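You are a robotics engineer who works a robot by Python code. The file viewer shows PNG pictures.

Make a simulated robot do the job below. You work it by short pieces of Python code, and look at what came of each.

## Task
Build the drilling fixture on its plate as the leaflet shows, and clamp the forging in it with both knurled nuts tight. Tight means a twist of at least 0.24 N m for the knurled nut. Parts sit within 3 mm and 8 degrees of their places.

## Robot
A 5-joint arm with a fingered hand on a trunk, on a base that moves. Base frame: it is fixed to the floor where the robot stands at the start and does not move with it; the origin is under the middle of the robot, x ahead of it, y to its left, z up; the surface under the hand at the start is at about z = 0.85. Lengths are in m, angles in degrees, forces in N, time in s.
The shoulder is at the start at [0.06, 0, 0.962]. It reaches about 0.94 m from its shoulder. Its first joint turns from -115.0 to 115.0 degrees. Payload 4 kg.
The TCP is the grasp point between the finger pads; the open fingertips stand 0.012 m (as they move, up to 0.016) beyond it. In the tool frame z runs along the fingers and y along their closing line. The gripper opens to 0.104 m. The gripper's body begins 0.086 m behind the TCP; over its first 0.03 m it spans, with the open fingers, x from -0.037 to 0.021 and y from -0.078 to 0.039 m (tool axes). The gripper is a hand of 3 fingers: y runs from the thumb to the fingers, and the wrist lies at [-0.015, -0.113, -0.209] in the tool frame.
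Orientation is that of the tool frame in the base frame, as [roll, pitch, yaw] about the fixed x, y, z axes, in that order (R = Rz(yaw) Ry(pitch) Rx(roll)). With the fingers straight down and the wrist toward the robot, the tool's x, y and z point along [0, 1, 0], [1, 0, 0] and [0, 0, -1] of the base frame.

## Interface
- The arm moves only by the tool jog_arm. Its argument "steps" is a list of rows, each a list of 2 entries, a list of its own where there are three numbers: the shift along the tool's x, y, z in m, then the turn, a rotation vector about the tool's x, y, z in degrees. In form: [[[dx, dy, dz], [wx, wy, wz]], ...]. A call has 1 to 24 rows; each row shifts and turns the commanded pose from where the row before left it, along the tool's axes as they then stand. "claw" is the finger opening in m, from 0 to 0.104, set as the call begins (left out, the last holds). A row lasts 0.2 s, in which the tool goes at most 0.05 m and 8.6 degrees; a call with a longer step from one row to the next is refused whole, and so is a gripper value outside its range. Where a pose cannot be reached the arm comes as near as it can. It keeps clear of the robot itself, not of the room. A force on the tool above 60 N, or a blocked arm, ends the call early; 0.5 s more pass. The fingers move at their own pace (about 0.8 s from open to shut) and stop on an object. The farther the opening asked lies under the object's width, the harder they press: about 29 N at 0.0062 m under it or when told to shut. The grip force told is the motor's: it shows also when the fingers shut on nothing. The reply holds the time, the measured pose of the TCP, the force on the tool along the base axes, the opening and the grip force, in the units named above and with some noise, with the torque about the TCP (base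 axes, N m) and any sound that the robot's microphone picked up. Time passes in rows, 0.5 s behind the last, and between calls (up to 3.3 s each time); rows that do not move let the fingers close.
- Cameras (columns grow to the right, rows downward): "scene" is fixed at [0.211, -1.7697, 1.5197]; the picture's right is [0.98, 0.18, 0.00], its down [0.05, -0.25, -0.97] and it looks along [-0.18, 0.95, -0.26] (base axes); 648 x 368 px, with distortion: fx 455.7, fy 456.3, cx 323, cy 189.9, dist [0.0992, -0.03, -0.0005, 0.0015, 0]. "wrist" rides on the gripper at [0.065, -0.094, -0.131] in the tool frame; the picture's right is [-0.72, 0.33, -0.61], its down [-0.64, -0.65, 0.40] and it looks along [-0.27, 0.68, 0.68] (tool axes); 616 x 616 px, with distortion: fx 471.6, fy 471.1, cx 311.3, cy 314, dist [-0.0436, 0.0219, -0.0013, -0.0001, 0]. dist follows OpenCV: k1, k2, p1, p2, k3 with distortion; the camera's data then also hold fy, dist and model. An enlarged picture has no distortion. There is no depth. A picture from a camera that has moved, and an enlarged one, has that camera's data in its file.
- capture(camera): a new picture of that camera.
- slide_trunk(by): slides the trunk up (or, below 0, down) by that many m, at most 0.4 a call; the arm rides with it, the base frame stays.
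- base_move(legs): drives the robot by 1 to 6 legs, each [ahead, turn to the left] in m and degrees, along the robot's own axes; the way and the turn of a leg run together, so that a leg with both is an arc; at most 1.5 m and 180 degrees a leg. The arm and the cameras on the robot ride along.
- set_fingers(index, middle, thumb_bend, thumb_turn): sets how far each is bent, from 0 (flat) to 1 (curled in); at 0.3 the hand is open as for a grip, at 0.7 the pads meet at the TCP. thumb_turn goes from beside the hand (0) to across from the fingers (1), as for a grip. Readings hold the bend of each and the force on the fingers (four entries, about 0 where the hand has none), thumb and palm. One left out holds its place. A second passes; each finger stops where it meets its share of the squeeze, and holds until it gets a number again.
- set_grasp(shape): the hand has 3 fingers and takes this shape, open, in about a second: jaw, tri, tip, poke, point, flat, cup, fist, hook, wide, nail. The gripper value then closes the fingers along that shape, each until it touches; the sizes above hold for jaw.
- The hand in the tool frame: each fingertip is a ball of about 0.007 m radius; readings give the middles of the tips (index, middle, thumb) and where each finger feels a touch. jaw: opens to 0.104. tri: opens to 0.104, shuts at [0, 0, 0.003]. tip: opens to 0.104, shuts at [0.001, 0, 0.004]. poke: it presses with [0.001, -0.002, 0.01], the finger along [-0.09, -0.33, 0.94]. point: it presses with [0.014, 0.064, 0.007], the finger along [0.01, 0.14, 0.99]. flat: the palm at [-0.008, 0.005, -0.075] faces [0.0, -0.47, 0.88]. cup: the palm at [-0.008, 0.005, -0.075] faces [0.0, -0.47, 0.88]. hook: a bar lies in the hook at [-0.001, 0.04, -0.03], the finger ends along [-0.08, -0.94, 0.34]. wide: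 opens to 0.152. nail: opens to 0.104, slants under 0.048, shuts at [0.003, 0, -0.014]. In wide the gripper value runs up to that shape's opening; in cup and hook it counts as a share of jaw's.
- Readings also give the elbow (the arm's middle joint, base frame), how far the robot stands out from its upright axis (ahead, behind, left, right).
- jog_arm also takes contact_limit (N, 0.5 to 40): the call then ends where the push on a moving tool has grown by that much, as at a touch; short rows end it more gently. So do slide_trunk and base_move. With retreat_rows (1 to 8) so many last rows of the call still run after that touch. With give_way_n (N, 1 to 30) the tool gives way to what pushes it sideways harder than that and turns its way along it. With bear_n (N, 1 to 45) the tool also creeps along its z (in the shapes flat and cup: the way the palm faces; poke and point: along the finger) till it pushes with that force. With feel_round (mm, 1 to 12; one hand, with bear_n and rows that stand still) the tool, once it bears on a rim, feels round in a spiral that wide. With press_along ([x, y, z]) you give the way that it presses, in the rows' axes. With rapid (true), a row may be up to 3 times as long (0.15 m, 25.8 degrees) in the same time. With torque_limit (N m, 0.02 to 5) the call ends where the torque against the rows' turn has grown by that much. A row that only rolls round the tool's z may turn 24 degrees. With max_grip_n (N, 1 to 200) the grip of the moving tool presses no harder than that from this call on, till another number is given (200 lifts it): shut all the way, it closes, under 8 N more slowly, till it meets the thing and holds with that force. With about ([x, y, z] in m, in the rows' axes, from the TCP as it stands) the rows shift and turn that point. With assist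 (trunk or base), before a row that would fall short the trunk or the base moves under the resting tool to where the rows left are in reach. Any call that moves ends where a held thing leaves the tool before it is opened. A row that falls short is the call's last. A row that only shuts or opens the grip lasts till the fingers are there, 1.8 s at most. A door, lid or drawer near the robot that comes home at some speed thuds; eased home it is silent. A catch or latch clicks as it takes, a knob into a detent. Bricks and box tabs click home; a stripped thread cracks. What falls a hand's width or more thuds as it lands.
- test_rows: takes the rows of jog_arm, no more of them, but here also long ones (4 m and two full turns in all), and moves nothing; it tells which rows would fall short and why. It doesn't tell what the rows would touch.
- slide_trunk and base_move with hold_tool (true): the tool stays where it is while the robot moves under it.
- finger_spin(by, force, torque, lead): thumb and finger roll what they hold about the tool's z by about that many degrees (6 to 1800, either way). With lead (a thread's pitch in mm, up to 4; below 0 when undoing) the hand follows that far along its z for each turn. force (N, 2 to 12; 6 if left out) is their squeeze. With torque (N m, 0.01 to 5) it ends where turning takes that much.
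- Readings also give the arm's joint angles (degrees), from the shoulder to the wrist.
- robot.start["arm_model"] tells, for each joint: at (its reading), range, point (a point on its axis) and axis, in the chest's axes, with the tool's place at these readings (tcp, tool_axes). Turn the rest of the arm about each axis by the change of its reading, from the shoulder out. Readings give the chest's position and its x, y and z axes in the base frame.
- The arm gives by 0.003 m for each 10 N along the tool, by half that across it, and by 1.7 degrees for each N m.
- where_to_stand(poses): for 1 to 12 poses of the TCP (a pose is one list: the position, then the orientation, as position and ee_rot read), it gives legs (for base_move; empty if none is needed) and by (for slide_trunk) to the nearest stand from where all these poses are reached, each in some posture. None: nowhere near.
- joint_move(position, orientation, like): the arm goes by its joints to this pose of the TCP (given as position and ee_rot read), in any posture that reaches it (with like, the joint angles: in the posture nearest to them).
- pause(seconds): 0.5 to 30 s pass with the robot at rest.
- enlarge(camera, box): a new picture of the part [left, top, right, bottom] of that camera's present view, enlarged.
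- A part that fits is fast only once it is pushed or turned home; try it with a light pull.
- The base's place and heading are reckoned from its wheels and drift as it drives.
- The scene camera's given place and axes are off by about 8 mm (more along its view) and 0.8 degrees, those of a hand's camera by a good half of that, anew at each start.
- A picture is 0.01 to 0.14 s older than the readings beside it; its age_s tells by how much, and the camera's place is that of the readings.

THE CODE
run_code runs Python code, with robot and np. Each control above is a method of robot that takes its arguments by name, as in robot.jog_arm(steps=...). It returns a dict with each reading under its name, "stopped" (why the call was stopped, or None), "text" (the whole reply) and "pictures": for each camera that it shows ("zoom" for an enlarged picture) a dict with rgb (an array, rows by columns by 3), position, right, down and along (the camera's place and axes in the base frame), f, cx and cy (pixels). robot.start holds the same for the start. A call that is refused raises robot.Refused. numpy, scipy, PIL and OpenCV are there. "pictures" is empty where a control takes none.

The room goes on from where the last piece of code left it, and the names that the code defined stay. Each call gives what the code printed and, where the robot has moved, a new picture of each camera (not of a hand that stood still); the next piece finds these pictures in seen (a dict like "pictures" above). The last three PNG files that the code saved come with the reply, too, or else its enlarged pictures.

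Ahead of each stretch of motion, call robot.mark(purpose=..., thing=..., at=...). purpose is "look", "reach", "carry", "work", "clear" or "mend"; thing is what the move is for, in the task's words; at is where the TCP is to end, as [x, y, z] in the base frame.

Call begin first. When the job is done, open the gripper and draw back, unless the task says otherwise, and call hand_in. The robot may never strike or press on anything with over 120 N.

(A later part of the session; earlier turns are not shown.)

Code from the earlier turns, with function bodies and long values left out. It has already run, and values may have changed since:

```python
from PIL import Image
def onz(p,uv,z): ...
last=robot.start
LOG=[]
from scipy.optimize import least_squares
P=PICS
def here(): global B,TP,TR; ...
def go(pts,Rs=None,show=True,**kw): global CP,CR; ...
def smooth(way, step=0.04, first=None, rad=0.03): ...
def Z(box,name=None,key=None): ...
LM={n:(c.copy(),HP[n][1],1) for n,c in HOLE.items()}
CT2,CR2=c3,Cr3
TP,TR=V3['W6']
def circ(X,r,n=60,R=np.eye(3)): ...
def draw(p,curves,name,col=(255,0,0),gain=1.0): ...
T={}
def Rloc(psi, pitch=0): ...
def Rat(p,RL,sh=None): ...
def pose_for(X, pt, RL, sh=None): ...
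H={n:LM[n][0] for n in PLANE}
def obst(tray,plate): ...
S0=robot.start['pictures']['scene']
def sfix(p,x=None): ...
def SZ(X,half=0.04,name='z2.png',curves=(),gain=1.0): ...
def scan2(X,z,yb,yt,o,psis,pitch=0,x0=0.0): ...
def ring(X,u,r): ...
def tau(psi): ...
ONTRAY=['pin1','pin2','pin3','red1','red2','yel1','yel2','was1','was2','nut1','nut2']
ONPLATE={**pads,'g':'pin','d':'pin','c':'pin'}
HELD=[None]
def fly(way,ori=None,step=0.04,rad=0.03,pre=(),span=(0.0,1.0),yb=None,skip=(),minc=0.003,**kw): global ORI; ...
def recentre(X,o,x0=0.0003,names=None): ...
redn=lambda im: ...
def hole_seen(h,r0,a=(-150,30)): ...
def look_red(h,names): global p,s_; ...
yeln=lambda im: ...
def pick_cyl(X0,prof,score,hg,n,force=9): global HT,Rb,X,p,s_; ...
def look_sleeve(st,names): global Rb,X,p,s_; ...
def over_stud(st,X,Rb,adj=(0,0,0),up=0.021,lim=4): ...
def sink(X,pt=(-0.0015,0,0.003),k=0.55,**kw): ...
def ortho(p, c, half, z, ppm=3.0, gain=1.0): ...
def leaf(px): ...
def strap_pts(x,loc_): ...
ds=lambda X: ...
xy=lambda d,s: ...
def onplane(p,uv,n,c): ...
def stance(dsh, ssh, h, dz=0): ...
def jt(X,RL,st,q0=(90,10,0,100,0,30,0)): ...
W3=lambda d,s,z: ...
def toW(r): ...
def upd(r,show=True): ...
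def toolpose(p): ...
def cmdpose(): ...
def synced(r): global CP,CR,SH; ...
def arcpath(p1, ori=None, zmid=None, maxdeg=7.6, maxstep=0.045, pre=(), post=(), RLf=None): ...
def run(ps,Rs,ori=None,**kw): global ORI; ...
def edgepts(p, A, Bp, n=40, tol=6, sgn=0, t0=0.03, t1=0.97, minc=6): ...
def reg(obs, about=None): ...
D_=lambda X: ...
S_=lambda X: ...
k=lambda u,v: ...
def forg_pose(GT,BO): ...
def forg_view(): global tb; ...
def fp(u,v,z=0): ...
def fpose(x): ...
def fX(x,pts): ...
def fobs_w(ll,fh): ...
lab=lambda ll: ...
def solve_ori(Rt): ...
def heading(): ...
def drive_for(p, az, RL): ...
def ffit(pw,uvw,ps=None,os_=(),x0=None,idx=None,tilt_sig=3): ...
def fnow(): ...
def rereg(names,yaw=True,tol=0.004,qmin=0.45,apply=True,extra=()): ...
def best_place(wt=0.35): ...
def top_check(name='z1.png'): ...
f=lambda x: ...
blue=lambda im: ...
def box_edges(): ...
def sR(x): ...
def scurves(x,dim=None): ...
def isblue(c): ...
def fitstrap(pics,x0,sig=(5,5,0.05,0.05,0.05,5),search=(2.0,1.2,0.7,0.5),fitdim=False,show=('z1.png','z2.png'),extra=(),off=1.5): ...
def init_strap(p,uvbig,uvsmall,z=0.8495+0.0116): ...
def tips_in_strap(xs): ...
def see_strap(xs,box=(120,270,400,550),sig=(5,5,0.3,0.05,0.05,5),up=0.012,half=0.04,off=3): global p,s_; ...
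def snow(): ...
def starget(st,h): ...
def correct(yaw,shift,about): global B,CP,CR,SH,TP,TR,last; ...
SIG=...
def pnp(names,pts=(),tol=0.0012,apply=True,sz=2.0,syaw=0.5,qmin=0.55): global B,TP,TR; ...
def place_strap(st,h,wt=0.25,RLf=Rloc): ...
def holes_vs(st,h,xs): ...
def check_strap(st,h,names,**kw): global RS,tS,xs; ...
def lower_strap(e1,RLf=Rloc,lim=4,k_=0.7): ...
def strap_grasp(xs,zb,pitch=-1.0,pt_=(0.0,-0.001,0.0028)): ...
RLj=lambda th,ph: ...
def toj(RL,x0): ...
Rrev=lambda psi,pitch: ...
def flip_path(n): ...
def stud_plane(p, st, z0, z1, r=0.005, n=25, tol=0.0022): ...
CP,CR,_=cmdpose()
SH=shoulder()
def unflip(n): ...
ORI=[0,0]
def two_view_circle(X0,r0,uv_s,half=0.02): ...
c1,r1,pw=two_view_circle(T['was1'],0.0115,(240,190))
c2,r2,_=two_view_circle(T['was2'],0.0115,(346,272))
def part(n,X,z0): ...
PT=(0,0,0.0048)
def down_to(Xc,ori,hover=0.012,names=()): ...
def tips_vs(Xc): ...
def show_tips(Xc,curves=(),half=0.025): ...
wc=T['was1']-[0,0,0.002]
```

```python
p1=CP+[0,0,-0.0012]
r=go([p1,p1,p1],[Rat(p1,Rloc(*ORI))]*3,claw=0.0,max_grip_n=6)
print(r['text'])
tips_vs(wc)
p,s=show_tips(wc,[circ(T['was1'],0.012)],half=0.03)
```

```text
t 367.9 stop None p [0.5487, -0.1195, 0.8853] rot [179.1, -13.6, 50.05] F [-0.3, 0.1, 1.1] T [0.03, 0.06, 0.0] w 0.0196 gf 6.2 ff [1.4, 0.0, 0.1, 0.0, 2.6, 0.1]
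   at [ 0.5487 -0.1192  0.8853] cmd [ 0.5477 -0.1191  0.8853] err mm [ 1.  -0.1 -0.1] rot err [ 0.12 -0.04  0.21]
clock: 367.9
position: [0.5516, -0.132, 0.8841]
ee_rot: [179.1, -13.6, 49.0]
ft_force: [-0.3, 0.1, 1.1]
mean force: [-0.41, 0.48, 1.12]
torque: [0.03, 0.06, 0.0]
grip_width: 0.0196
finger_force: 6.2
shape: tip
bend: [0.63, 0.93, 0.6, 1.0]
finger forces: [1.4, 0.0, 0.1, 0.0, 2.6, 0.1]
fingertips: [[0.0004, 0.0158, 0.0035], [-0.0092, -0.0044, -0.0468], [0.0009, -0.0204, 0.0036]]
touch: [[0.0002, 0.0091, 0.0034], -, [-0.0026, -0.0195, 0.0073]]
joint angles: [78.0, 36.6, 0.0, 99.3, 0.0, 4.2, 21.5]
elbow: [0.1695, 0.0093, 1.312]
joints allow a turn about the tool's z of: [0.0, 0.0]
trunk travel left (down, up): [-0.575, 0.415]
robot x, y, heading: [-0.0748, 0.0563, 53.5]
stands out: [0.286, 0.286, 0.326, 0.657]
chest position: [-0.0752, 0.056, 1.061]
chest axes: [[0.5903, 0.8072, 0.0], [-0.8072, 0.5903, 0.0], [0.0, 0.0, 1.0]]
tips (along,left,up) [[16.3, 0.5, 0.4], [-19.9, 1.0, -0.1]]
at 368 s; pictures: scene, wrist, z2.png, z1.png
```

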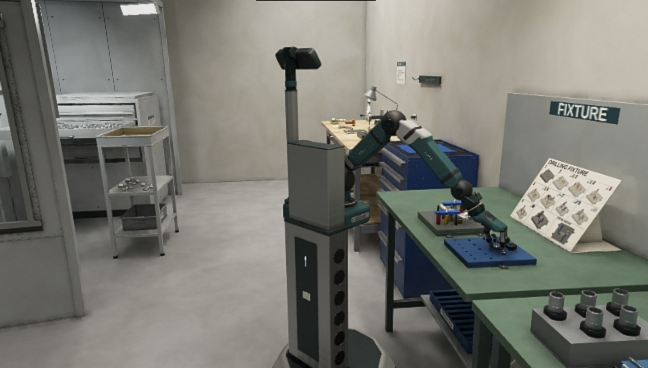

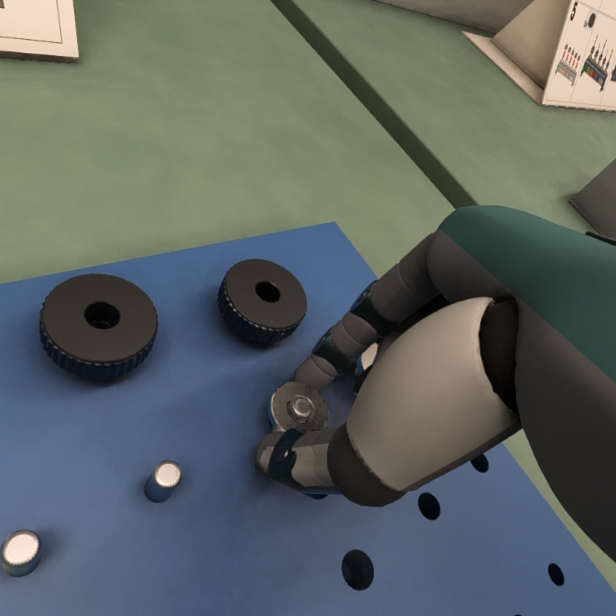

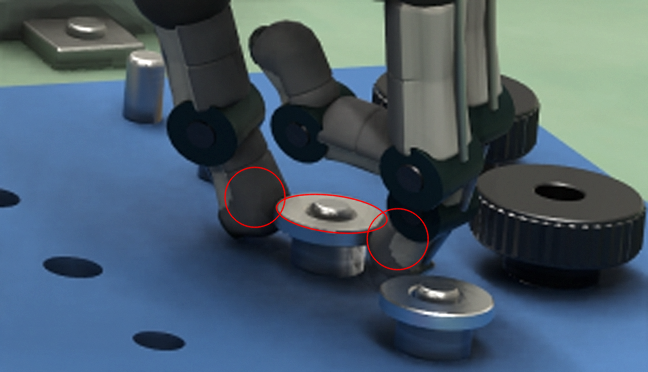

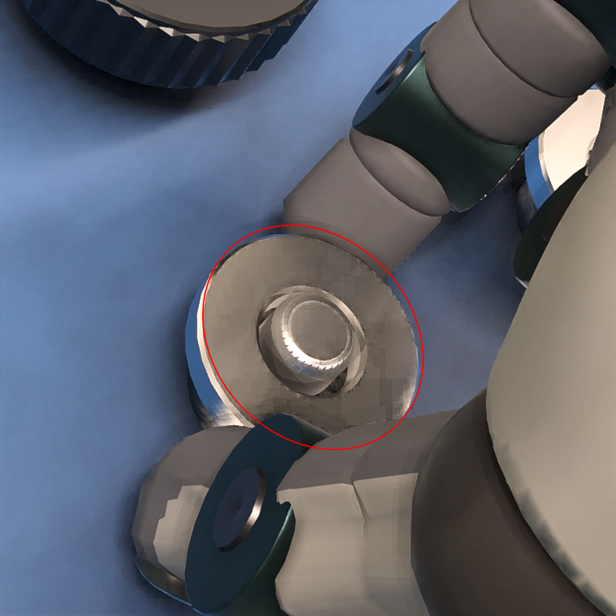

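```python
robot.mark(purpose='carry',thing='washer',at=[float(H['st1'][0]),float(H['st1'][1]),0.946])
pts=[CP+[0,0,d] for d in (0.003,0.008,0.015)]
r=go(pts,[Rat(q,Rloc(*ORI)) for q in pts],max_grip_n=8)
print(r['fingertips'],r.get('touch'),r['finger forces'])
tb=TP+np.array(last['fingertips'])[[0,2]]@TR.T;c=tb.mean(0)
p,s=show_tips(c,[circ(c+[0,0,0.002],0.012)],half=0.03)
```

```text
t 369.2 stop stopped in row 3: the held thing left the tool; the commanded pose is now the measured one p [0.549, -0.1191, 0.9] rot [179.1, -13.6, 50.05] F [-0.1, 0.4, -0.2] T [-0.02, 0.02, -0.01] w 0.0045 gf 0.0 ff [0.0, 0.1, 0.0, 0.1, 0.0, 0.1]
   at [ 0.5481 -0.1192  0.8988] cmd [ 0.5477 -0.1197  0.8987] err mm [0.4 0.5 0.1] rot err [ 0.16 -0.06  0.08]
[[0.0008, 0.0093, 0.0048], [-0.0095, -0.0037, -0.0473], [0.001, -0.0107, 0.0027]] None [0.0, 0.1, 0.0, 0.1, 0.0, 0.1]
at 369 s; pictures: scene, wrist, z2.png, z1.png
```

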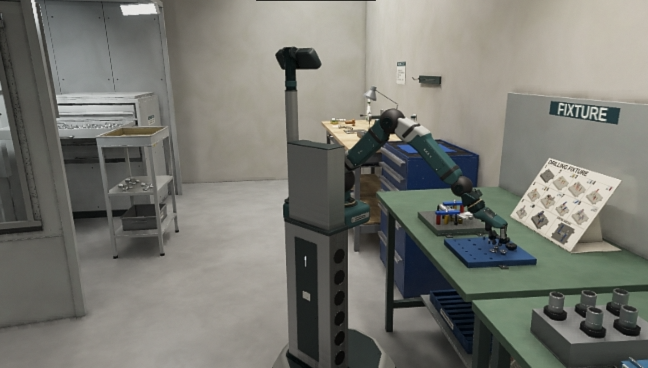

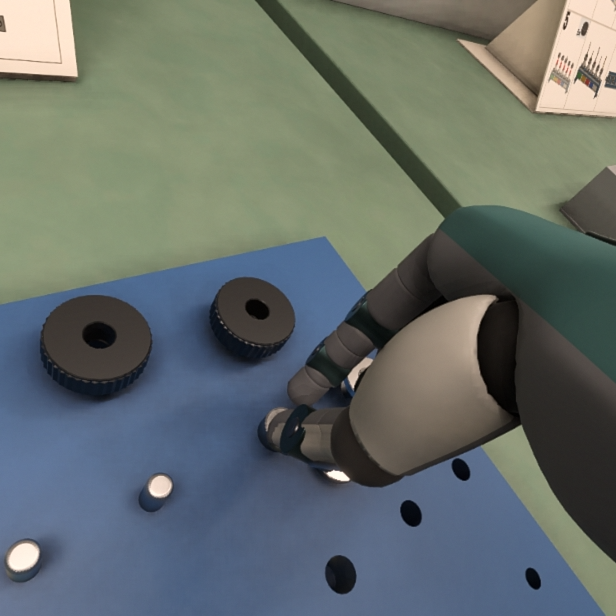

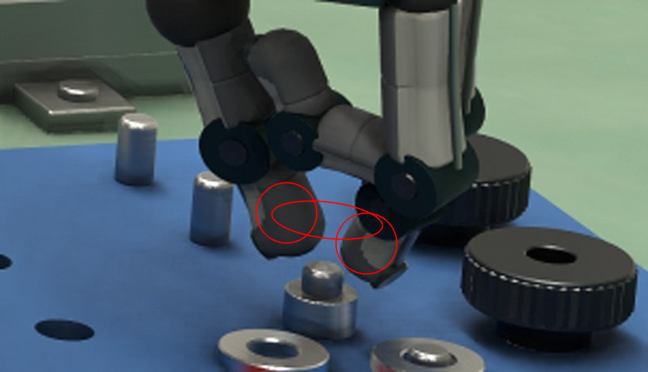

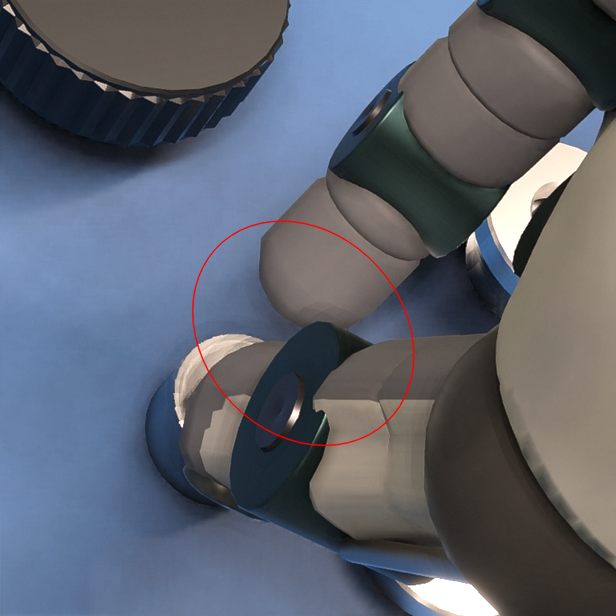

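```python
print(LOG[-1].keys())
for i,L in enumerate(LOG):
    if 'fingertips' in L: print(i,L.get('clock'),L.get('shape'),L.get('grip_width'),L.get('finger_force'),L['fingertips'],L.get('touch'),L.get('finger forces'))
```

```text
0.1, 0.1, 0.1, 0.1, 0.1, 0.1]
135 245.6 jaw 0.0985 0.1 [[0.0057, 0.0573, 0.0031], [-0.0116, 0.0582, 0.0031], [-0.0002, -0.0587, 0.0014]] None [0.1, 0.0, 0.0, 0.1, 0.0, 0.0]
136 247.2 jaw 0.088 0.0 [[0.0063, 0.0492, 0.0054], [-0.0104, 0.0497, 0.0045], [0.0005, -0.0516, 0.0028]] None [0.0, 0.0, 0.0, 0.1, 0.1, 0.0]
137 249.3 jaw 0.088 0.1 [[0.0063, 0.0492, 0.0054], [-0.0104, 0.0497, 0.0045], [0.0005, -0.0516, 0.0028]] None [0.0, 0.1, 0.1, 0.0, 0.0, 0.1]
138 250.0 jaw 0.088 0.0 [[0.0063, 0.0492, 0.0054], [-0.0104, 0.0497, 0.0045], [0.0005, -0.0516, 0.0028]] None [0.0, 0.0, 0.0, 0.1, 0.1, 0.1]
139 251.7 jaw 0.0638 25.0 [[0.0066, 0.0441, 0.0057], [-0.012, 0.0383, 0.0044], [0.0008, -0.038, 0.0027]] [[0.0068, 0.042, 0.006], [-0.0097, 0.0356, 0.0035], [0.0, -0.0342, 0.0056]] [12.3, 13.0, 0.0, 0.0, 27.4, 0.0]
140 253.6 jaw 0.0622 24.9 [[0.0062, 0.0451, 0.0053], [-0.012, 0.0383, 0.0044], [0.0019, -0.037, 0.0034]] [[0.0051, 0.0413, 0.0054], [-0.0104, 0.0346, 0.0025], [0.0018, -0.0329, 0.0022]] [12.7, 12.7, 0.0, 0.0, 23.0, 0.1]
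141 256.5 jaw 0.0617 25.4 [[0.0062, 0.0451, 0.0053], [-0.0116, 0.0376, 0.0047], [0.0012, -0.0375, 0.003]] [[0.0059, 0.0432, 0.0047], [-0.0095, 0.0357, 0.003], [0.0012, -0.032, 0.0031]] [13.8, 13.7, 0.0, 0.0, 23.5, 0.0]
142 259.3 jaw 0.062 25.0 [[0.0046, 0.0443, 0.0047], [-0.0116, 0.0376, 0.0047], [0.0012, -0.0375, 0.003]] [[0.0054, 0.0429, 0.0052], [-0.0092, 0.0346, 0.0047], [0.0007, -0.0319, 0.0033]] [13.9, 13.7, 0.0, 0.1, 23.8, 0.1]
143 262.3 jaw 0.062 25.4 [[0.0046, 0.0443, 0.0047], [-0.0116, 0.0376, 0.0047], [0.0012, -0.0375, 0.003]] [[0.0055, 0.0427, 0.0046], [-0.01, 0.035, 0.004], [0.0013, -0.0325, 0.0033]] [14.0, 13.8, 0.0, 0.0, 23.8, 0.0]
144 263.6 jaw 0.062 25.3 [[0.0046, 0.0443, 0.0047], [-0.0116, 0.0376, 0.0047], [0.0012, -0.0375, 0.003]] [[0.0055, 0.0432, 0.0052], [-0.0102, 0.0352, 0.0034], [0.0007, -0.0317, 0.0036]] [14.1, 14.0, 0.0, 0.1, 24.2, 0.0]
145 266.0 jaw 0.0866 0.1 [[0.0056, 0.0513, 0.0042], [-0.0113, 0.0514, 0.0035], [0.0002, -0.0515, 0.0033]] None [0.1, 0.0, 0.0, 0.0, 0.0, 0.0]
146 268.3 jaw 0.0866 0.0 [[0.0056, 0.0513, 0.0042], [-0.0113, 0.0514, 0.0035], [0.0002, -0.0515, 0.0033]] None [0.0, 0.1, 0.0, 0.1, 0.0, 0.0]
147 269.4 jaw 0.087 0.1 [[0.0068, 0.0513, 0.0042], [-0.0108, 0.0524, 0.0033], [0.0002, -0.0515, 0.0033]] [[0.0055, 0.0462, 0.0052], None, None] [0.5, 0.2, 0.1, 0.0, 0.0, 0.0]
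148 270.7 jaw 0.0869 0.2 [[0.0056, 0.0511, 0.0044], [-0.0105, 0.0507, 0.0036], [0.0002, -0.0515, 0.0033]] None [0.0, 0.0, 0.0, 0.0, 0.1, 0.0]
149 272.5 jaw 0.0869 0.0 [[0.0056, 0.0511, 0.0044], [-0.0105, 0.0507, 0.0036], [0.0002, -0.0515, 0.0033]] None [0.1, 0.1, 0.1, 0.0, 0.0, 0.0]
150 276.3 jaw 0.0869 0.1 [[0.0056, 0.0511, 0.0044], [-0.0105, 0.0507, 0.0036], [0.0002, -0.0515, 0.0033]] None [0.1, 0.0, 0.1, 0.0, 0.0, 0.1]
151 279.0 jaw 0.0964 0.1 [[0.0059, 0.0577, 0.0031], [-0.0114, 0.0587, 0.0033], [-0.0005, -0.06, 0.0021]] None [0.1, 0.0, 0.1, 0.0, 0.0, 0.1]
152 285.2 jaw 0.0964 0.0 [[0.0059, 0.0577, 0.0031], [-0.0114, 0.0587, 0.0033], [-0.0005, -0.06, 0.0021]] None [0.0, 0.0, 0.0, 0.1, 0.1, 0.1]
153 289.6 jaw 0.0964 0.0 [[0.0059, 0.0577, 0.0031], [-0.0114, 0.0587, 0.0033], [0.0007, -0.0596, 0.001]] [None, [-0.0055, 0.0621, 0.0116], None] [0.0, 0.6, 0.0, 0.0, 0.1, 0.1]
154 294.3 jaw 0.0913 12.0 [[0.0062, 0.0529, 0.0041], [-0.0114, 0.0542, 0.0032], [0.0002, -0.0547, 0.0027]] [[0.006, 0.0488, 0.0005], [-0.0106, 0.0495, 0.0042], [0.0003, -0.0494, -0.0018]] [9.9, 3.3, 0.0, 0.0, 13.5, 0.0]
155 295.4 jaw 0.0912 11.9 [[0.0062, 0.0529, 0.0041], [-0.0114, 0.0542, 0.0032], [0.0002, -0.0547, 0.0027]] [[0.0053, 0.0485, 0.0007], [-0.0115, 0.0492, 0.0044], [-0.0002, -0.0489, -0.0009]] [10.2, 3.3, 0.1, 0.0, 13.3, 0.0]
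156 299.4 jaw 0.0924 12.1 [[0.0062, 0.0529, 0.0041], [-0.0114, 0.0542, 0.0032], [0.0002, -0.0547, 0.0027]] [[0.0057, 0.0491, 0.0011], [-0.0113, 0.0494, 0.004], [-0.0004, -0.0493, 0.0]] [9.7, 3.2, 0.0, 0.0, 12.7, 0.1]
157 303.0 jaw 0.0903 11.8 [[0.0062, 0.0529, 0.0041], [-0.0114, 0.0542, 0.0032], [-0.0002, -0.0553, 0.0024]] [[0.0064, 0.0492, 0.0011], [-0.0112, 0.0491, 0.0044], [0.0001, -0.0498, -0.0014]] [10.0, 2.9, 0.1, 0.0, 12.9, 0.0]
158 304.5 jaw 0.0919 12.0 [[0.0062, 0.0529, 0.0041], [-0.0114, 0.0542, 0.0032], [0.0004, -0.0559, 0.0029]] [[0.0058, 0.0482, 0.0014], [-0.0113, 0.0497, 0.0043], [0.0, -0.049, -0.0018]] [9.4, 3.0, 0.0, 0.0, 12.2, 0.1]
159 306.3 jaw 0.0919 11.6 [[0.0062, 0.0529, 0.0041], [-0.0114, 0.0542, 0.0032], [0.0004, -0.0559, 0.0029]] [[0.0059, 0.0488, 0.0011], [-0.011, 0.0481, 0.0038], [0.0, -0.0485, -0.0007]] [9.5, 2.9, 0.0, 0.1, 12.5, 0.0]
160 308.5 jaw 0.1021 0.1 [[0.0061, 0.0584, 0.0031], [-0.0109, 0.059, 0.0044], [0.0007, -0.0601, 0.0022]] None [0.0, 0.0, 0.1, 0.1, 0.1, 0.0]
161 309.4 tip 0.0976 0.1 [[-0.0002, 0.0585, 0.0014], [-0.0085, -0.0034, -0.0453], [0.0007, -0.0601, 0.0022]] None [0.0, 0.0, 0.1, 0.0, 0.0, 0.1]
162 314.3 tip 0.0976 0.2 [[0.0001, 0.0596, 0.0025], [-0.0093, -0.0029, -0.0469], [0.0007, -0.0601, 0.0022]] None [0.1, 0.0, 0.0, 0.0, 0.1, 0.1]
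163 318.7 tip 0.0976 0.0 [[0.0001, 0.0596, 0.0025], [-0.0093, -0.0029, -0.0469], [0.0007, -0.0601, 0.0022]] None [0.1, 0.1, 0.1, 0.0, 0.0, 0.0]
164 323.4 tip 0.0923 0.0 [[0.0001, 0.0596, 0.0025], [-0.0093, -0.0029, -0.0469], [-0.0001, -0.0605, 0.0011]] [None, None, [0.0007, -0.0599, 0.0083]] [0.0, 0.1, 0.0, 0.1, 1.3, 0.0]
165 327.8 tip 0.088 13.1 [[-0.0001, 0.0538, 0.0033], [-0.01, -0.0028, -0.0571], [-0.0001, -0.0538, 0.0021]] [[0.0013, 0.0483, -0.0013], None, [0.0006, -0.05, -0.001]] [15.6, 0.0, 0.0, 0.0, 18.3, 0.0]
166 328.9 tip 0.0879 12.9 [[-0.0001, 0.0538, 0.0033], [-0.0093, -0.002, -0.0584], [0.0023, -0.0541, 0.0019]] [[0.0013, 0.0493, -0.0022], None, [0.0002, -0.0485, -0.0006]] [16.2, 0.1, 0.0, 0.0, 16.3, 0.1]
167 332.8 tip 0.0894 13.1 [[0.0004, 0.0533, 0.0044], [-0.0093, -0.002, -0.0584], [0.0023, -0.0541, 0.0019]] [[0.0009, 0.0493, -0.0002], None, [0.0006, -0.0487, -0.0001]] [16.6, 0.0, 0.1, 0.0, 15.8, 0.0]
168 336.5 tip 0.0894 13.0 [[0.0004, 0.0533, 0.0044], [-0.0093, -0.002, -0.0584], [-0.0003, -0.0538, 0.0019]] [[0.0012, 0.0491, 0.0008], None, [0.0006, -0.0488, -0.0003]] [15.7, 0.1, 0.0, 0.0, 16.1, 0.1]
169 338.4 tip 0.0893 12.9 [[0.0004, 0.0533, 0.0044], [-0.0093, -0.002, -0.0584], [0.0007, -0.0545, 0.0021]] [[0.0012, 0.0486, 0.0006], None, [0.0008, -0.0495, -0.0001]] [15.7, 0.0, 0.0, 0.0, 15.9, 0.1]
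170 341.4 tip 0.0893 12.8 [[0.0009, 0.0531, 0.0048], [-0.0093, -0.002, -0.0584], [0.0007, -0.0545, 0.0021]] [[0.0009, 0.0487, 0.0004], None, [0.0016, -0.0481, -0.0002]] [15.0, 0.0, 0.0, 0.0, 15.5, 0.1]
171 342.2 tip 0.0893 13.2 [[0.0009, 0.0531, 0.0048], [-0.0093, -0.002, -0.0584], [0.0007, -0.0545, 0.0021]] [[0.0006, 0.0485, 0.0007], None, [0.0002, -0.0491, 0.0006]] [15.2, 0.0, 0.1, 0.0, 15.5, 0.1]
172 344.1 tip 0.0893 13.8 [[0.0008, 0.0541, 0.0041], [-0.0093, -0.002, -0.0584], [0.0007, -0.0545, 0.0021]] [[0.0016, 0.0493, 0.0007], None, [0.0017, -0.0493, 0.0003]] [16.1, 0.0, 0.0, 0.0, 14.6, 0.0]
173 350.4 tip 0.0903 0.0 [[0.0003, 0.0575, 0.0021], [-0.0092, -0.0044, -0.0468], [0.0002, -0.0595, 0.0005]] None [0.0, 0.0, 0.0, 0.1, 0.0, 0.0]
174 356.6 tip 0.0903 0.0 [[0.0003, 0.0575, 0.0021], [-0.0092, -0.0044, -0.0468], [-0.0001, -0.0599, 0.0011]] None [0.0, 0.0, 0.0, 0.0, 0.1, 0.0]
175 364.6 tip 0.0354 0.0 [[0.0001, 0.025, 0.0042], [-0.0092, -0.0044, -0.0468], [-0.0005, -0.0254, 0.0025]] None [0.1, 0.1, 0.1, 0.0, 0.0, 0.0]
176 365.9 tip 0.0354 0.1 [[0.0001, 0.025, 0.0042], [-0.0092, -0.0044, -0.0468], [-0.0005, -0.0254, 0.0025]] None [0.1, 0.0, 0.0, 0.0, 0.0, 0.1]
177 366.7 tip 0.0354 0.1 [[0.0001, 0.025, 0.0042], [-0.0092, -0.0044, -0.0468], [-0.0005, -0.0254, 0.0025]] None [0.0, 0.0, 0.0, 0.1, 0.0, 0.0]
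178 367.9 tip 0.0196 6.2 [[0.0004, 0.0158, 0.0035], [-0.0092, -0.0044, -0.0468], [0.0009, -0.0204, 0.0036]] [[0.0002, 0.0091, 0.0034], None, [-0.0026, -0.0195, 0.0073]] [1.4, 0.0, 0.1, 0.0, 2.6, 0.1]
179 369.2 tip 0.0045 0.0 [[0.0008, 0.0093, 0.0048], [-0.0095, -0.0037, -0.0473], [0.001, -0.0107, 0.0027]] None [0.0, 0.1, 0.0, 0.1, 0.0, 0.1]
at 369 s; pictures: none, as the robot has not moved
```

```python
s=SZ(np.array([0.545,-0.15,0.875]),0.06,'z2.png',[],gain=1.2)
p=Z([260,380,420,540],'z1.png')
```

```text
at 369 s; pictures: z2.png, z1.png
```

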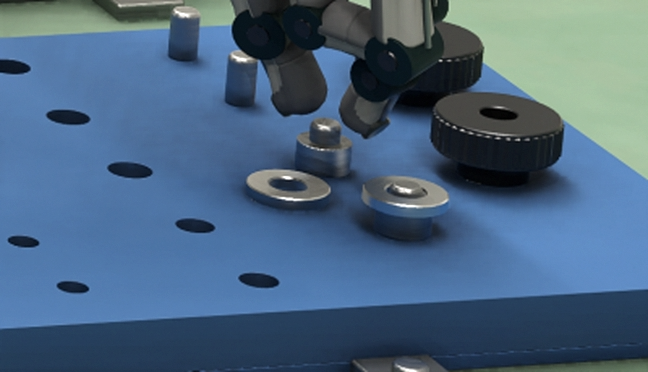

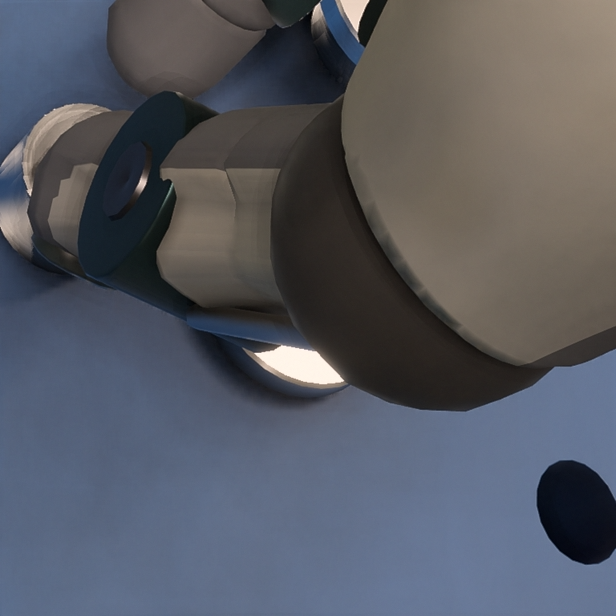

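```python
for i,L in enumerate(LOG[:135]):
    if 'fingertips' in L and (L.get('finger_force',0)>1 or L.get('shape') not in ('jaw','tip')) : 
        if i>0 and LOG[i-1].get('finger_force',0)>1 and LOG[i-1].get('shape')==L.get('shape') and i%4: continue
        print(i,L.get('shape'),L.get('grip_width'),L.get('finger_force'),(np.array(L['fingertips'])*1000).round(1).tolist(),[None if t is None else (np.array(t)*1000).round(1).tolist() for t in (L.get('touch') or [])],L.get('finger forces'))
print(set(L.get('shape') for L in LOG))
```

```text
5 jaw 0.0138 12.6 [[6.2, 13.2, 3.7], [-11.1, 12.6, 4.3], [-0.1, -15.5, 2.6]] [[3.0, 9.3, 3.7], [-8.8, 7.7, 4.4], [-0.4, -8.6, 2.9]] [6.5, 4.2, 0.0, 0.1, 10.1, 0.1]
8 jaw 0.012 18.0 [[7.3, 11.3, 4.3], [-12.3, 12.1, 4.5], [-0.1, -14.2, 2.5]] [[4.3, 7.9, 3.0], [-9.7, 8.0, 5.2], [-1.8, -8.6, 2.0]] [9.2, 6.8, 0.0, 0.0, 15.6, 0.1]
13 jaw 0.0133 12.2 [[5.8, 14.1, 3.6], [-10.8, 11.6, 4.0], [-0.2, -14.3, 2.5]] [[4.4, 9.8, 3.8], [-8.0, 8.4, 4.2], [0.9, -7.5, 1.3]] [7.1, 4.0, 0.0, 0.0, 9.0, 0.0]
19 jaw 0.0138 18.5 [[4.5, 11.0, 3.6], [-11.5, 11.9, 4.3], [-0.8, -13.9, 2.0]] [[4.2, 8.0, 4.7], [-8.1, 8.4, 2.9], [-0.7, -10.0, 1.9]] [12.2, 6.8, 0.0, 0.0, 14.5, 0.0]
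20 jaw 0.0125 18.5 [[5.9, 10.9, 4.1], [-12.7, 12.1, 3.1], [-0.8, -13.9, 2.0]] [[4.0, 7.6, 4.3], [-10.5, 8.4, 2.5], [-0.2, -9.1, 1.0]] [9.0, 6.8, 0.0, 0.0, 15.1, 0.0]
26 jaw 0.0 11.8 [[5.9, -1.1, 3.0], [-11.4, 7.6, 3.7], [0.1, -7.4, 3.0]] [[2.9, 0.5, 0.4], [-6.7, 5.0, 8.7], [0.3, -2.2, 2.9]] [6.9, 7.2, 0.1, 0.0, 10.1, 0.1]
31 tip 0.0 14.2 [[2.7, -2.0, 1.7], [-8.9, -3.8, -52.6], [-2.3, -7.7, 1.5]] [] [0.1, 0.0, 0.0, 0.1, 0.1, 0.1]
34 tip 0.0031 5.4 [[0.5, 9.1, 3.4], [-8.6, -2.3, -49.2], [-0.2, -8.9, 3.6]] [[2.2, 3.1, 3.6], None, [0.3, -3.5, 4.9]] [4.6, 0.0, 0.1, 0.0, 4.7, 0.0]
36 tip 0.0 3.4 [[1.1, 9.3, 4.6], [-9.3, -3.1, -55.3], [-0.4, -8.5, 3.8]] [[1.9, 3.5, 4.5], None, [1.0, -3.5, 4.5]] [3.9, 0.0, 0.0, 0.0, 4.3, 0.0]
42 tip 0.0042 5.2 [[1.4, 7.2, 4.7], [-8.6, -4.6, -52.1], [-0.3, -11.5, 3.1]] [[1.0, 2.0, 4.1], None, [0.2, -5.8, 2.9]] [4.7, 0.0, 0.1, 0.0, 4.6, 0.0]
44 tip 0.0026 5.5 [[1.4, 7.2, 4.7], [-9.6, -3.4, -57.4], [-0.1, -11.8, 2.8]] [[0.5, 2.2, 3.9], None, [1.1, -6.0, 4.8]] [4.7, 0.1, 0.0, 0.1, 5.5, 0.1]
48 tip 0.0029 4.6 [[0.9, 8.5, 3.4], [-7.8, -2.8, -51.2], [-0.7, -10.4, 4.0]] [[0.5, 4.4, 4.1], None, [0.9, -4.0, 3.7]] [4.8, 0.0, 0.0, 0.0, 5.0, 0.0]
55 tip 0.0053 1.8 [[1.3, 7.8, 4.3], [-9.1, -4.0, -50.8], [-0.1, -9.6, 3.0]] [[1.8, 1.9, 6.1], None, [0.8, -4.5, 6.4]] [1.1, 0.1, 0.1, 0.0, 1.3, 0.0]
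56 tip 0.0002 2.9 [[1.7, 3.2, 4.3], [-9.5, -3.0, -48.6], [0.4, -4.9, 2.4]] [] [0.0, 0.1, 0.0, 0.0, 0.0, 0.0]
59 tip 0.0108 3.6 [[1.2, 13.0, 4.0], [-9.6, -2.6, -52.5], [-0.1, -10.9, 3.1]] [[1.3, 8.3, 4.9], None, [-0.3, -5.0, 4.0]] [2.7, 0.0, 0.1, 0.1, 2.8, 0.0]
60 tip 0.0108 3.5 [[1.2, 13.0, 4.0], [-8.1, -3.0, -53.1], [-0.1, -10.9, 3.1]] [[1.2, 7.4, 4.8], None, [-0.1, -5.4, 4.0]] [2.7, 0.0, 0.0, 0.0, 2.8, 0.1]
63 tip 0.0044 2.0 [[0.6, 8.6, 3.9], [-9.0, -3.7, -49.8], [0.0, -9.9, 3.1]] [[-0.5, 4.0, 1.5], None, [-0.4, -5.1, 2.7]] [2.1, 0.0, 0.0, 0.0, 2.3, 0.1]
64 tip 0.0044 2.6 [[0.6, 8.6, 3.9], [-9.0, -3.7, -49.8], [0.0, -9.9, 3.1]] [[1.0, 3.3, 3.1], None, [0.1, -4.0, 2.9]] [2.2, 0.0, 0.1, 0.0, 2.2, 0.1]
67 nail 0.0896 0.0 [[0.0, 57.8, 2.4], [-8.7, -4.4, -46.9], [0.6, -58.3, 1.8]] [] [0.0, 0.1, 0.0, 0.0, 0.0, 0.0]
68 nail 0.0249 0.1 [[2.6, 19.2, -14.0], [-8.7, -4.4, -46.9], [2.3, -19.6, -14.4]] [] [0.0, 0.1, 0.1, 0.0, 0.0, 0.0]
69 nail 0.0249 0.0 [[2.6, 19.2, -14.0], [-8.7, -4.4, -46.9], [2.3, -19.6, -14.4]] [] [0.0, 0.1, 0.0, 0.0, 0.0, 0.0]
73 tip 0.0094 3.8 [[1.2, 12.3, 3.7], [-8.8, -4.0, -48.3], [0.7, -13.0, 2.7]] [[0.6, 9.2, 7.3], None, [0.5, -8.0, 5.1]] [5.5, 0.0, 0.1, 0.1, 4.0, 0.0]
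79 tip 0.0027 2.7 [[0.3, 8.7, 4.7], [-9.3, -4.5, -51.4], [0.3, -9.9, 3.5]] [[1.1, 4.0, 3.7], None, [-0.4, -4.2, 3.1]] [2.6, 0.0, 0.0, 0.0, 2.6, 0.0]
80 tip 0.0037 2.3 [[0.9, 9.4, 4.3], [-9.3, -4.5, -51.4], [0.9, -10.7, 3.0]] [[1.1, 4.1, 3.6], None, [1.3, -3.4, 3.1]] [2.4, 0.0, 0.1, 0.1, 2.3, 0.0]
84 tip 0.0044 2.1 [[0.9, 9.4, 4.3], [-9.0, -3.6, -51.1], [0.2, -10.5, 3.1]] [[0.6, 2.9, 4.0], None, [0.0, -4.4, 3.0]] [2.0, 0.0, 0.0, 0.0, 2.1, 0.0]
89 tip 0.0013 5.3 [[0.7, 8.1, 5.4], [-9.1, -3.8, -52.1], [-0.1, -10.6, 3.4]] [[0.7, 2.8, 5.2], None, [1.0, -4.1, 2.7]] [5.3, 0.0, 0.0, 0.0, 4.9, 0.1]
95 tip 0.0003 4.2 [[0.9, 7.2, 4.1], [-8.8, -3.2, -52.6], [-0.3, -10.0, 2.3]] [[0.3, 4.3, 4.6], None, [-0.2, -4.0, 2.8]] [5.4, 0.1, 0.0, 0.0, 5.2, 0.0]
96 tip 0.0027 5.5 [[1.0, 8.0, 4.8], [-8.2, -1.7, -57.1], [-0.3, -10.0, 2.3]] [[0.0, 4.1, 3.4], None, [0.1, -4.3, 2.5]] [5.1, 0.0, 0.0, 0.1, 5.1, 0.1]
102 tip 0.0 4.8 [[1.7, 3.8, 3.9], [-9.0, -4.0, -51.0], [0.3, -13.2, 4.0]] [[2.5, -0.2, 5.4], None, [1.7, -8.0, 2.9]] [7.7, 0.1, 0.0, 0.1, 6.7, 0.0]
104 tip 0.0 4.8 [[1.4, 5.0, 4.1], [-9.5, -2.7, -56.8], [0.8, -12.0, 3.2]] [[2.5, 1.0, 4.4], None, [2.2, -6.3, 3.8]] [8.2, 0.1, 0.1, 0.0, 8.2, 0.1]
108 tip 0.0142 9.2 [[1.9, 13.2, 4.0], [-8.1, -3.9, -55.4], [-0.5, -15.1, 3.6]] [[1.1, 9.0, 4.8], None, [1.0, -8.0, 2.2]] [8.0, 0.0, 0.0, 0.0, 7.8, 0.0]
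116 tip 0.0127 9.3 [[1.0, 13.7, 4.2], [-9.1, -3.1, -51.9], [0.1, -13.7, 3.5]] [[0.3, 9.0, 3.6], None, [1.2, -9.0, 3.2]] [8.8, 0.0, 0.1, 0.0, 8.9, 0.1]
122 tip 0.0137 9.2 [[0.5, 10.5, 3.0], [-7.7, -2.9, -51.9], [0.0, -15.5, 1.5]] [[0.9, 5.7, 4.2], None, [0.4, -8.9, 2.1]] [8.3, 0.1, 0.0, 0.1, 8.4, 0.1]
124 tip 0.0104 9.0 [[0.5, 10.5, 3.0], [-8.3, -2.3, -59.0], [1.0, -13.8, 2.6]] [[1.5, 6.4, 3.1], None, [0.2, -9.3, 3.0]] [9.4, 0.0, 0.0, 0.0, 7.0, 0.0]
128 tip 0.0122 8.3 [[0.5, 11.7, 4.1], [-8.9, -4.6, -47.6], [-0.2, -15.7, 2.4]] [[0.8, 6.7, 3.1], None, [0.0, -9.1, 2.1]] [2.3, 0.1, 0.0, 0.1, 2.1, 0.0]
{'jaw', 'nail', 'tip'}
at 369 s; pictures: none, as the robot has not moved
```

```python
pnp(['nut1','nut2','th1','th2','th3'],apply=True)
s=SZ(np.array([0.545,-0.15,0.875]),0.06,'z2.png',[],gain=1.2)
X=onz(s,(288,185.5),0.875);print(X, onz(s,(405.5,191.5),0.8839),T['was2'])
dS=T['was2']-onz(s,(405.5,191.5),0.8839);X=X+dS;print('corrected',X)
p=Z([260,380,420,540])
arc=[(256,352),(277,371),(300,382),(325,385)]
E=np.array([onz(p,u,0.875) for u in arc]);print(E,np.linalg.norm((E-X)[:,:2],axis=1))
f=lambda v:np.r_[(np.linalg.norm(E[:,:2]-v,axis=1)-0.0117)/0.0002,(v-X[:2])/np.array([0.0005,0.002])]
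v=least_squares(f,X[:2],x_scale=1e-3).x;W1=np.r_[v,0.875];print(W1)
draw(p,[circ(W1,0.012),circ(W1-[0,0,0.004],0.012)],'z1.png',gain=1.2)
s=SZ(W1,0.04,'z2.png',[circ(W1,0.012),circ(T['was2'],0.012),circ(T['was1']-[0,0,0.004],0.008)],gain=1.2)
print({k:v for k,v in LM.items()}); print(list(P.keys()))
```

```text
pnp [ 0.54 -0.23  0.3   0.01  0.01  0.01] {'nut1': [0.17, -0.01], 'nut2': [-0.21, -0.08], 'th3': [0.04, 0.15]}
[ 0.5342 -0.1439  0.875 ] [ 0.563  -0.1665  0.8839] [ 0.5631 -0.1667  0.8839]
corrected [ 0.5343 -0.1442  0.875 ]
[[ 0.5276 -0.1339  0.875 ]
 [ 0.5251 -0.1356  0.875 ]
 [ 0.5235 -0.138   0.875 ]
 [ 0.5225 -0.1409  0.875 ]] [0.0123 0.0125 0.0124 0.0122]
[ 0.5339 -0.1436  0.875 ]
{'L1': (array([0.4201, 0.1697, 0.8775]), 0.0062, 1), 'L2': (array([0.4504, 0.1381, 0.8775]), 0.0062, 1), 'L3': (array([0.3974, 0.2495, 0.8775]), 0.0062, 1), 'g': (array([0.4222, 0.2412, 0.8775]), 0.0042, 1), 'f': (array([0.4334, 0.2029, 0.8775]), 0.0042, 1), 'e': (array([0.3895, 0.1923, 0.8775]), 0.0042, 1), 'h': (array([0.3969, 0.1632, 0.8775]), 0.0042, 1), 'd': (array([0.4318, 0.1167, 0.8775]), 0.0042, 1), 'c': (array([0.3691, 0.2608, 0.8775]), 0.0042, 1), 'yel1': (array([ 0.5216, -0.0268,  0.911 ]), 0.0085, -1), 'nut1': (array([ 0.5882, -0.0516,  0.891 ]), 0.0053, 1), 'tab': (array([0.5239, 0.0761, 0.8586]), 0.0043, 0), 'tab2': (array([0.4846, 0.0006, 0.8573]), 0.0043, 0), 'st1': (array([0.394 , 0.1245, 0.9457]), 0.004, 0), 'st2': (array([0.4397, 0.2653, 0.9454]), 0.004, 0), 'yel2': (array([ 0.5331, -0.0652,  0.911 ]), 0.0085, -1), 'th1': (array([ 0.4661, -0.0434,  0.8711]), 0.00658, 1), 'nut2': (array([ 0.5986, -0.1161,  0.8909]), 0.00535, 1), 'b': (array([0.472 , 0.2748, 0.8776]), 0.00525, 1), 'th2': (array([ 0.4781, -0.0854,  0.872 ]), 0.00658, 1), 'th3': (array([ 0.4904, -0.1276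,  0.872 ]), 0.00658, 1), 'a': (array([0.3615, 0.1147, 0.8776]), 0.00525, 1), 'L1t': (array([0.4201, 0.1697, 0.8975]), 0.0097, 0), 'L2t': (array([0.4504, 0.1381, 0.8975]), 0.0097, 0), 'L3t': (array([0.3974, 0.2495, 0.8975]), 0.0097, 0), 'at': (array([0.3615, 0.1147, 0.9203]), 0.009, 0), 'bt': (array([0.4716, 0.2748, 0.9203]), 0.0088, 0), 'y1t': (array([0.394 , 0.1245, 0.9176]), 0.0083, 0), 'y2t': (array([0.4397, 0.2653, 0.9176]), 0.0083, 0), 'was1': (array([ 0.5488, -0.1184,  0.8838]), 0.006, 0), 'was2': (array([ 0.5631, -0.1667,  0.8839]), 0.006, 0)}
['W1', 'above', 'W1pads', 'W1yel', 'W1pinsL', 'W1pinsR', 'W1tab', 'W1tab2', 'leafA', 'leafB', 'W2', 'W2pads', 'W2yel', 'W2pinsL', 'W2pinsR', 'W2tab', 'W2tab2', 'W2above', 'W2fing', 'W3pad', 'S3', 'W3', 'W3yel', 'W3pinsR', 'W3tab', 'W3tab2', 'W3pinsL', 'W3above', 'W4pad', 'S4', 'W4', 'W4yel', 'W4tab', 'W4tab2', 'W4pins', 'W5', 'S5', 'W5a', 'W5b', 'W5c', 'W5d', 'W5e', 'W5f', 'W5pad', 'S5z', 'W6', 'W6a', 'W6b', 'W6c', 'W6d', 'W6e', 'W6f', 'W6pad', 'W7pad', 'W8pad', 'V_pad2', 'V8pins', 'V8pins2', 'V8nut2', 'V9', 'held', 'V_pad3', 'L3c', 'Scal', 'Vpin', 'Vred', 'Vwas2', 'Vp45', 'Vth3', 'helds', 'lie', 'r1', 'r1s', 'r2', 'r2s', 'y1', 'y2', 'plate5', 'forg_s', 'straps_s', 'sA', 'sB', 'under', 'chest', 'leg', 'F1', 'F1pl', 'F1z', 'F1s', 'F1y', 'F1x', 'F2', 'F2z', 'F2x', 'F3z', 'F4x', 'F4s', 'F5x', 'wB', 'wA', 'F5s', 'F6', 'F6x', 'F6s', 'F7x', 'F7s', 'F8x', 'F9', 'F9s', 'F9x', 'F9y', 'Ft', 'B1', 'B2', 'Bx', 'pz', 'A1', 'wass']
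at 369 s; pictures: z1.png, z2.png
```

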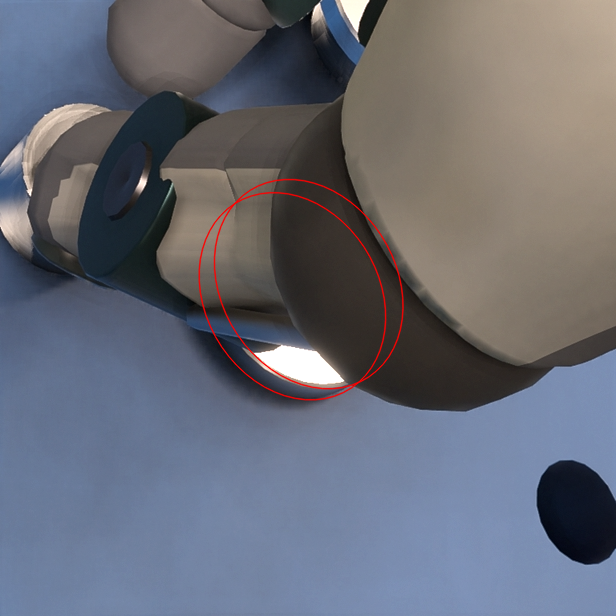

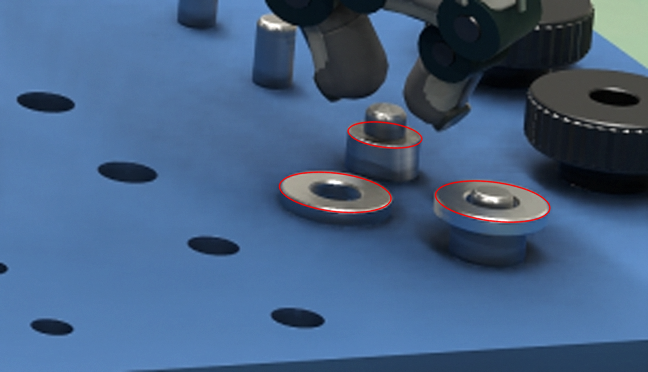

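```python
tb=TP+np.array(last['fingertips'])[[0,2]]@TR.T
p=Z([240,350,350,460])
cv=[]
for t in tb:
    u=(t-np.array(p['position']));u/=np.linalg.norm(u);cv.append(ring(t,u,0.007))
draw(p,cv,'z1.png',gain=1.3)
c=tb.mean(0)
u=c-np.array(sfix(S0)['position']);u/=np.linalg.norm(u)
s=SZ(c-[0,0,0.004],0.02,'z2.png',[ring(t,u,0.007) for t in tb]+[circ(T['was1']-[0,0,0.004],0.008)],gain=1.5)
print(CT2,CR2); print(tb,u)
print(last['raw'], TP)
```

```text
[ 0.0671 -0.0991 -0.1366] [[-0.7276 -0.6338 -0.2625]
 [ 0.3207 -0.6525  0.6866]
 [-0.6065  0.4154  0.678 ]]
[[ 0.557  -0.124   0.8947]
 [ 0.5415 -0.1113  0.8966]] [ 0.1876  0.9186 -0.348 ]
{'position': [0.5519, -0.1316, 0.8988], 'ee_rot': [179.1, -13.6, 49.0], 'chest position': [-0.0751, 0.0559, 1.061], 'chest axes': [[0.5903, 0.8072, 0.0], [-0.8072, 0.5903, 0.0001], [0.0, -0.0001, 1.0]]} [ 0.5486 -0.1194  0.8991]
at 369 s; pictures: z1.png, z2.png
```

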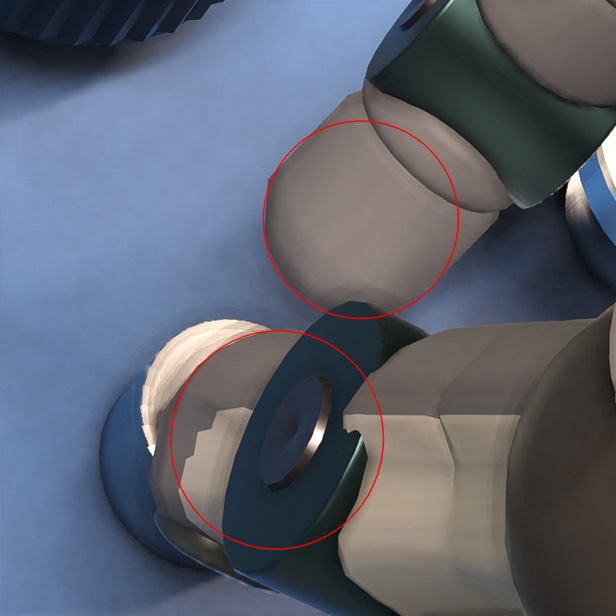

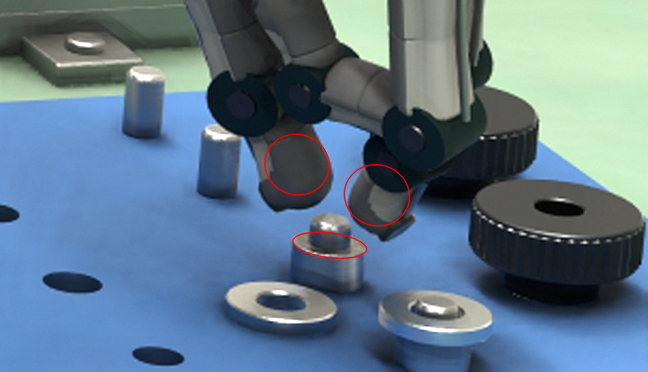

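```python
FO=np.array([-0.001,0.0015,0.0021])
def tipsW(idx=(0,2)): return TP+(np.array(last['fingertips'])[list(idx)]+FO)@TR.T
def tips_vs(Xc,idx=(0,2)):
    tb=tipsW(idx);yh=TR[:,1]*[1,1,0];yh/=np.linalg.norm(yh);xh=np.array([-yh[1],yh[0],0])
    q=(tb-Xc)@np.array([yh,xh,[0,0,1]]).T*1000;print('tips (along,left,up)',np.round(q,1).tolist());return q,yh,xh
def show_tips(Xc,curves=(),half=0.025,idx=(0,2),box=(220,320,380,480)):
    tb=tipsW(idx);u=tb[0]-np.array(sfix(S0)['position']);u/=np.linalg.norm(u)
    s=SZ(Xc+[0,0,0.008],half,'z2.png',list(curves)+[ring(t,u,0.007) for t in tb],gain=1.3)
    p=Z(list(box),None,'held');draw(p,list(curves),'z1.png',gain=1.2);return p,s
s=SZ(np.array([0.545,-0.15,0.875]),0.06,'z2.png',[],gain=1.2)
az=np.arctan2(*(W1-SH)[1::-1]);yh=np.array([np.cos(az),np.sin(az),0]);xh=np.array([-yh[1],yh[0],0])
loc=lambda X:np.round([(X-W1)@yh*1000,(X-W1)@xh*1000],1)
TH={}
for n,uv in dict(th2=(68,117),th3=(130,170),s1=(195,226),s2=(259,280),s3=(24,242),s4=(73,287)).items():
    TH[n]=onz(s,uv,0.871);print(n,TH[n],loc(TH[n]))
for n in ('was1','was2'):print(n,loc(T[n]))
for n in ('th3','nut1','nut2','yel2'):print(n,loc(LM[n][0]))
print('edge',[loc(onz(s,uv,0.871)) for uv in [(0,328),(640,290)]])
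p,s=show_tips(tipsW().mean(0)-[0,0,0.01],[circ(W1,0.012)])
```

```text
th2 [ 0.4784 -0.0852  0.871 ] [-73.9  32. ]
th3 [ 0.4911 -0.1275  0.871 ] [-45.7  -2. ]
s1 [ 0.5036 -0.17    0.871 ] [-17.5 -36.2]
s2 [ 0.5154 -0.209   0.871 ] [  8.7 -67.4]
s3 [ 0.452  -0.1893  0.871 ] [-57.4 -74.1]
s4 [ 0.4617 -0.2215  0.871 ] [ -35.9 -100. ]
was1 [ 3.8 29. ]
was2 [35.9 -9.9]
th3 [-46.3  -2.3]
nut1 [ 14.  105.9]
nut2 [48.8 50.6]
yel2 [-31.4  71.8]
edge [array([ -45.6, -139.7]), array([103.8, -19. ])]
at 369 s; pictures: z2.png, z1.png
```

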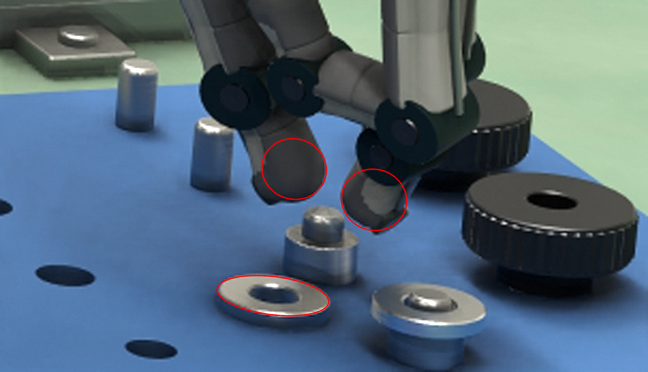

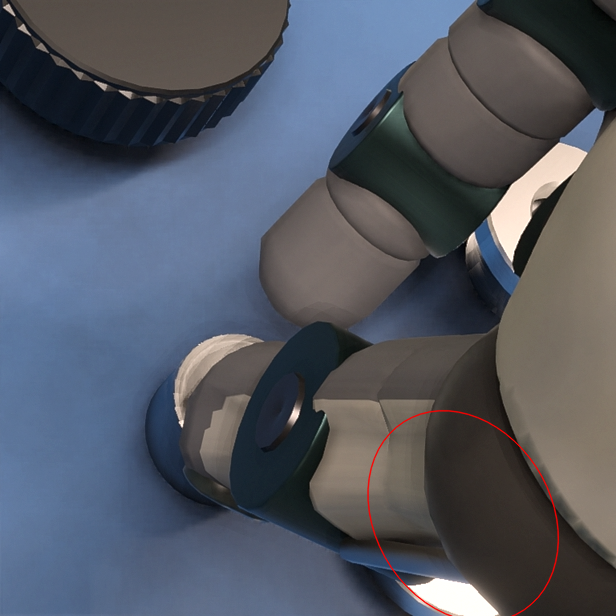

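```python
W1[2]=0.8748
ONTRAY[:]=['was2','nut1','nut2'];HELD[0]=None
PB=np.array([0.0005,0,0.0038])+FO
ori=[0,-1.5]
g,Rg=pose_for(W1+[0,0,0.007+0.004],PB,Rloc(*ori))
robot.mark(purpose='mend',thing='washer',at=g.tolist())
print(g,CP)
r=fly([[g[0],g[1],CP[2]+0.008],g],ori=ori,pre=[CP+[0,0,0.008]],step=0.01,rad=0.008,span=(0,0.75),claw=0.006,max_grip_n=5)
pnp(['nut1','nut2','th2','th3','was2'],sz=0.7,syaw=0.2)
print(last['fingertips']);tips_vs(W1)
p,s=show_tips(W1,[circ(W1,0.012)],box=(220,340,380,500))
```

```text
[ 0.5326 -0.1424  0.8917] [ 0.5477 -0.1197  0.8987]
   clearance {'hand': (np.float64(4.6), 'was2'), 'held': (1000, '')}
t 370.7 stop None p [0.5336, -0.1419, 0.8926] rot [178.5, 0.0, 65.55] F [-0.4, -0.7, -0.4] T [0.01, 0.02, 0.02] w 0.0067 gf 0.1 ff [0.0, 0.0, 0.1, 0.0, 0.0, 0.1]
   at [ 0.534  -0.1416  0.8921] cmd [ 0.5326 -0.1424  0.8917] err mm [1.4 0.9 0.4] rot err [ 0.04 -0.03  0.06]
pnp [ 0.24 -0.01 -0.55  0.03  0.01  0.14] {'nut1': [0.23, 0.04], 'nut2': [0.01, -0.02], 'th2': [-0.01, 0.05], 'th3': [0.07, 0.35], 'was2': [-0.35, -0.3]}
[[0.0011, 0.0093, 0.0044], [-0.0095, -0.0037, -0.0473], [0.001, -0.0107, 0.0027]]
tips (along,left,up) [[10.4, 2.1, 10.5], [-9.6, 2.0, 11.7]]
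at 371 s; pictures: scene, wrist, z2.png, z1.png
```

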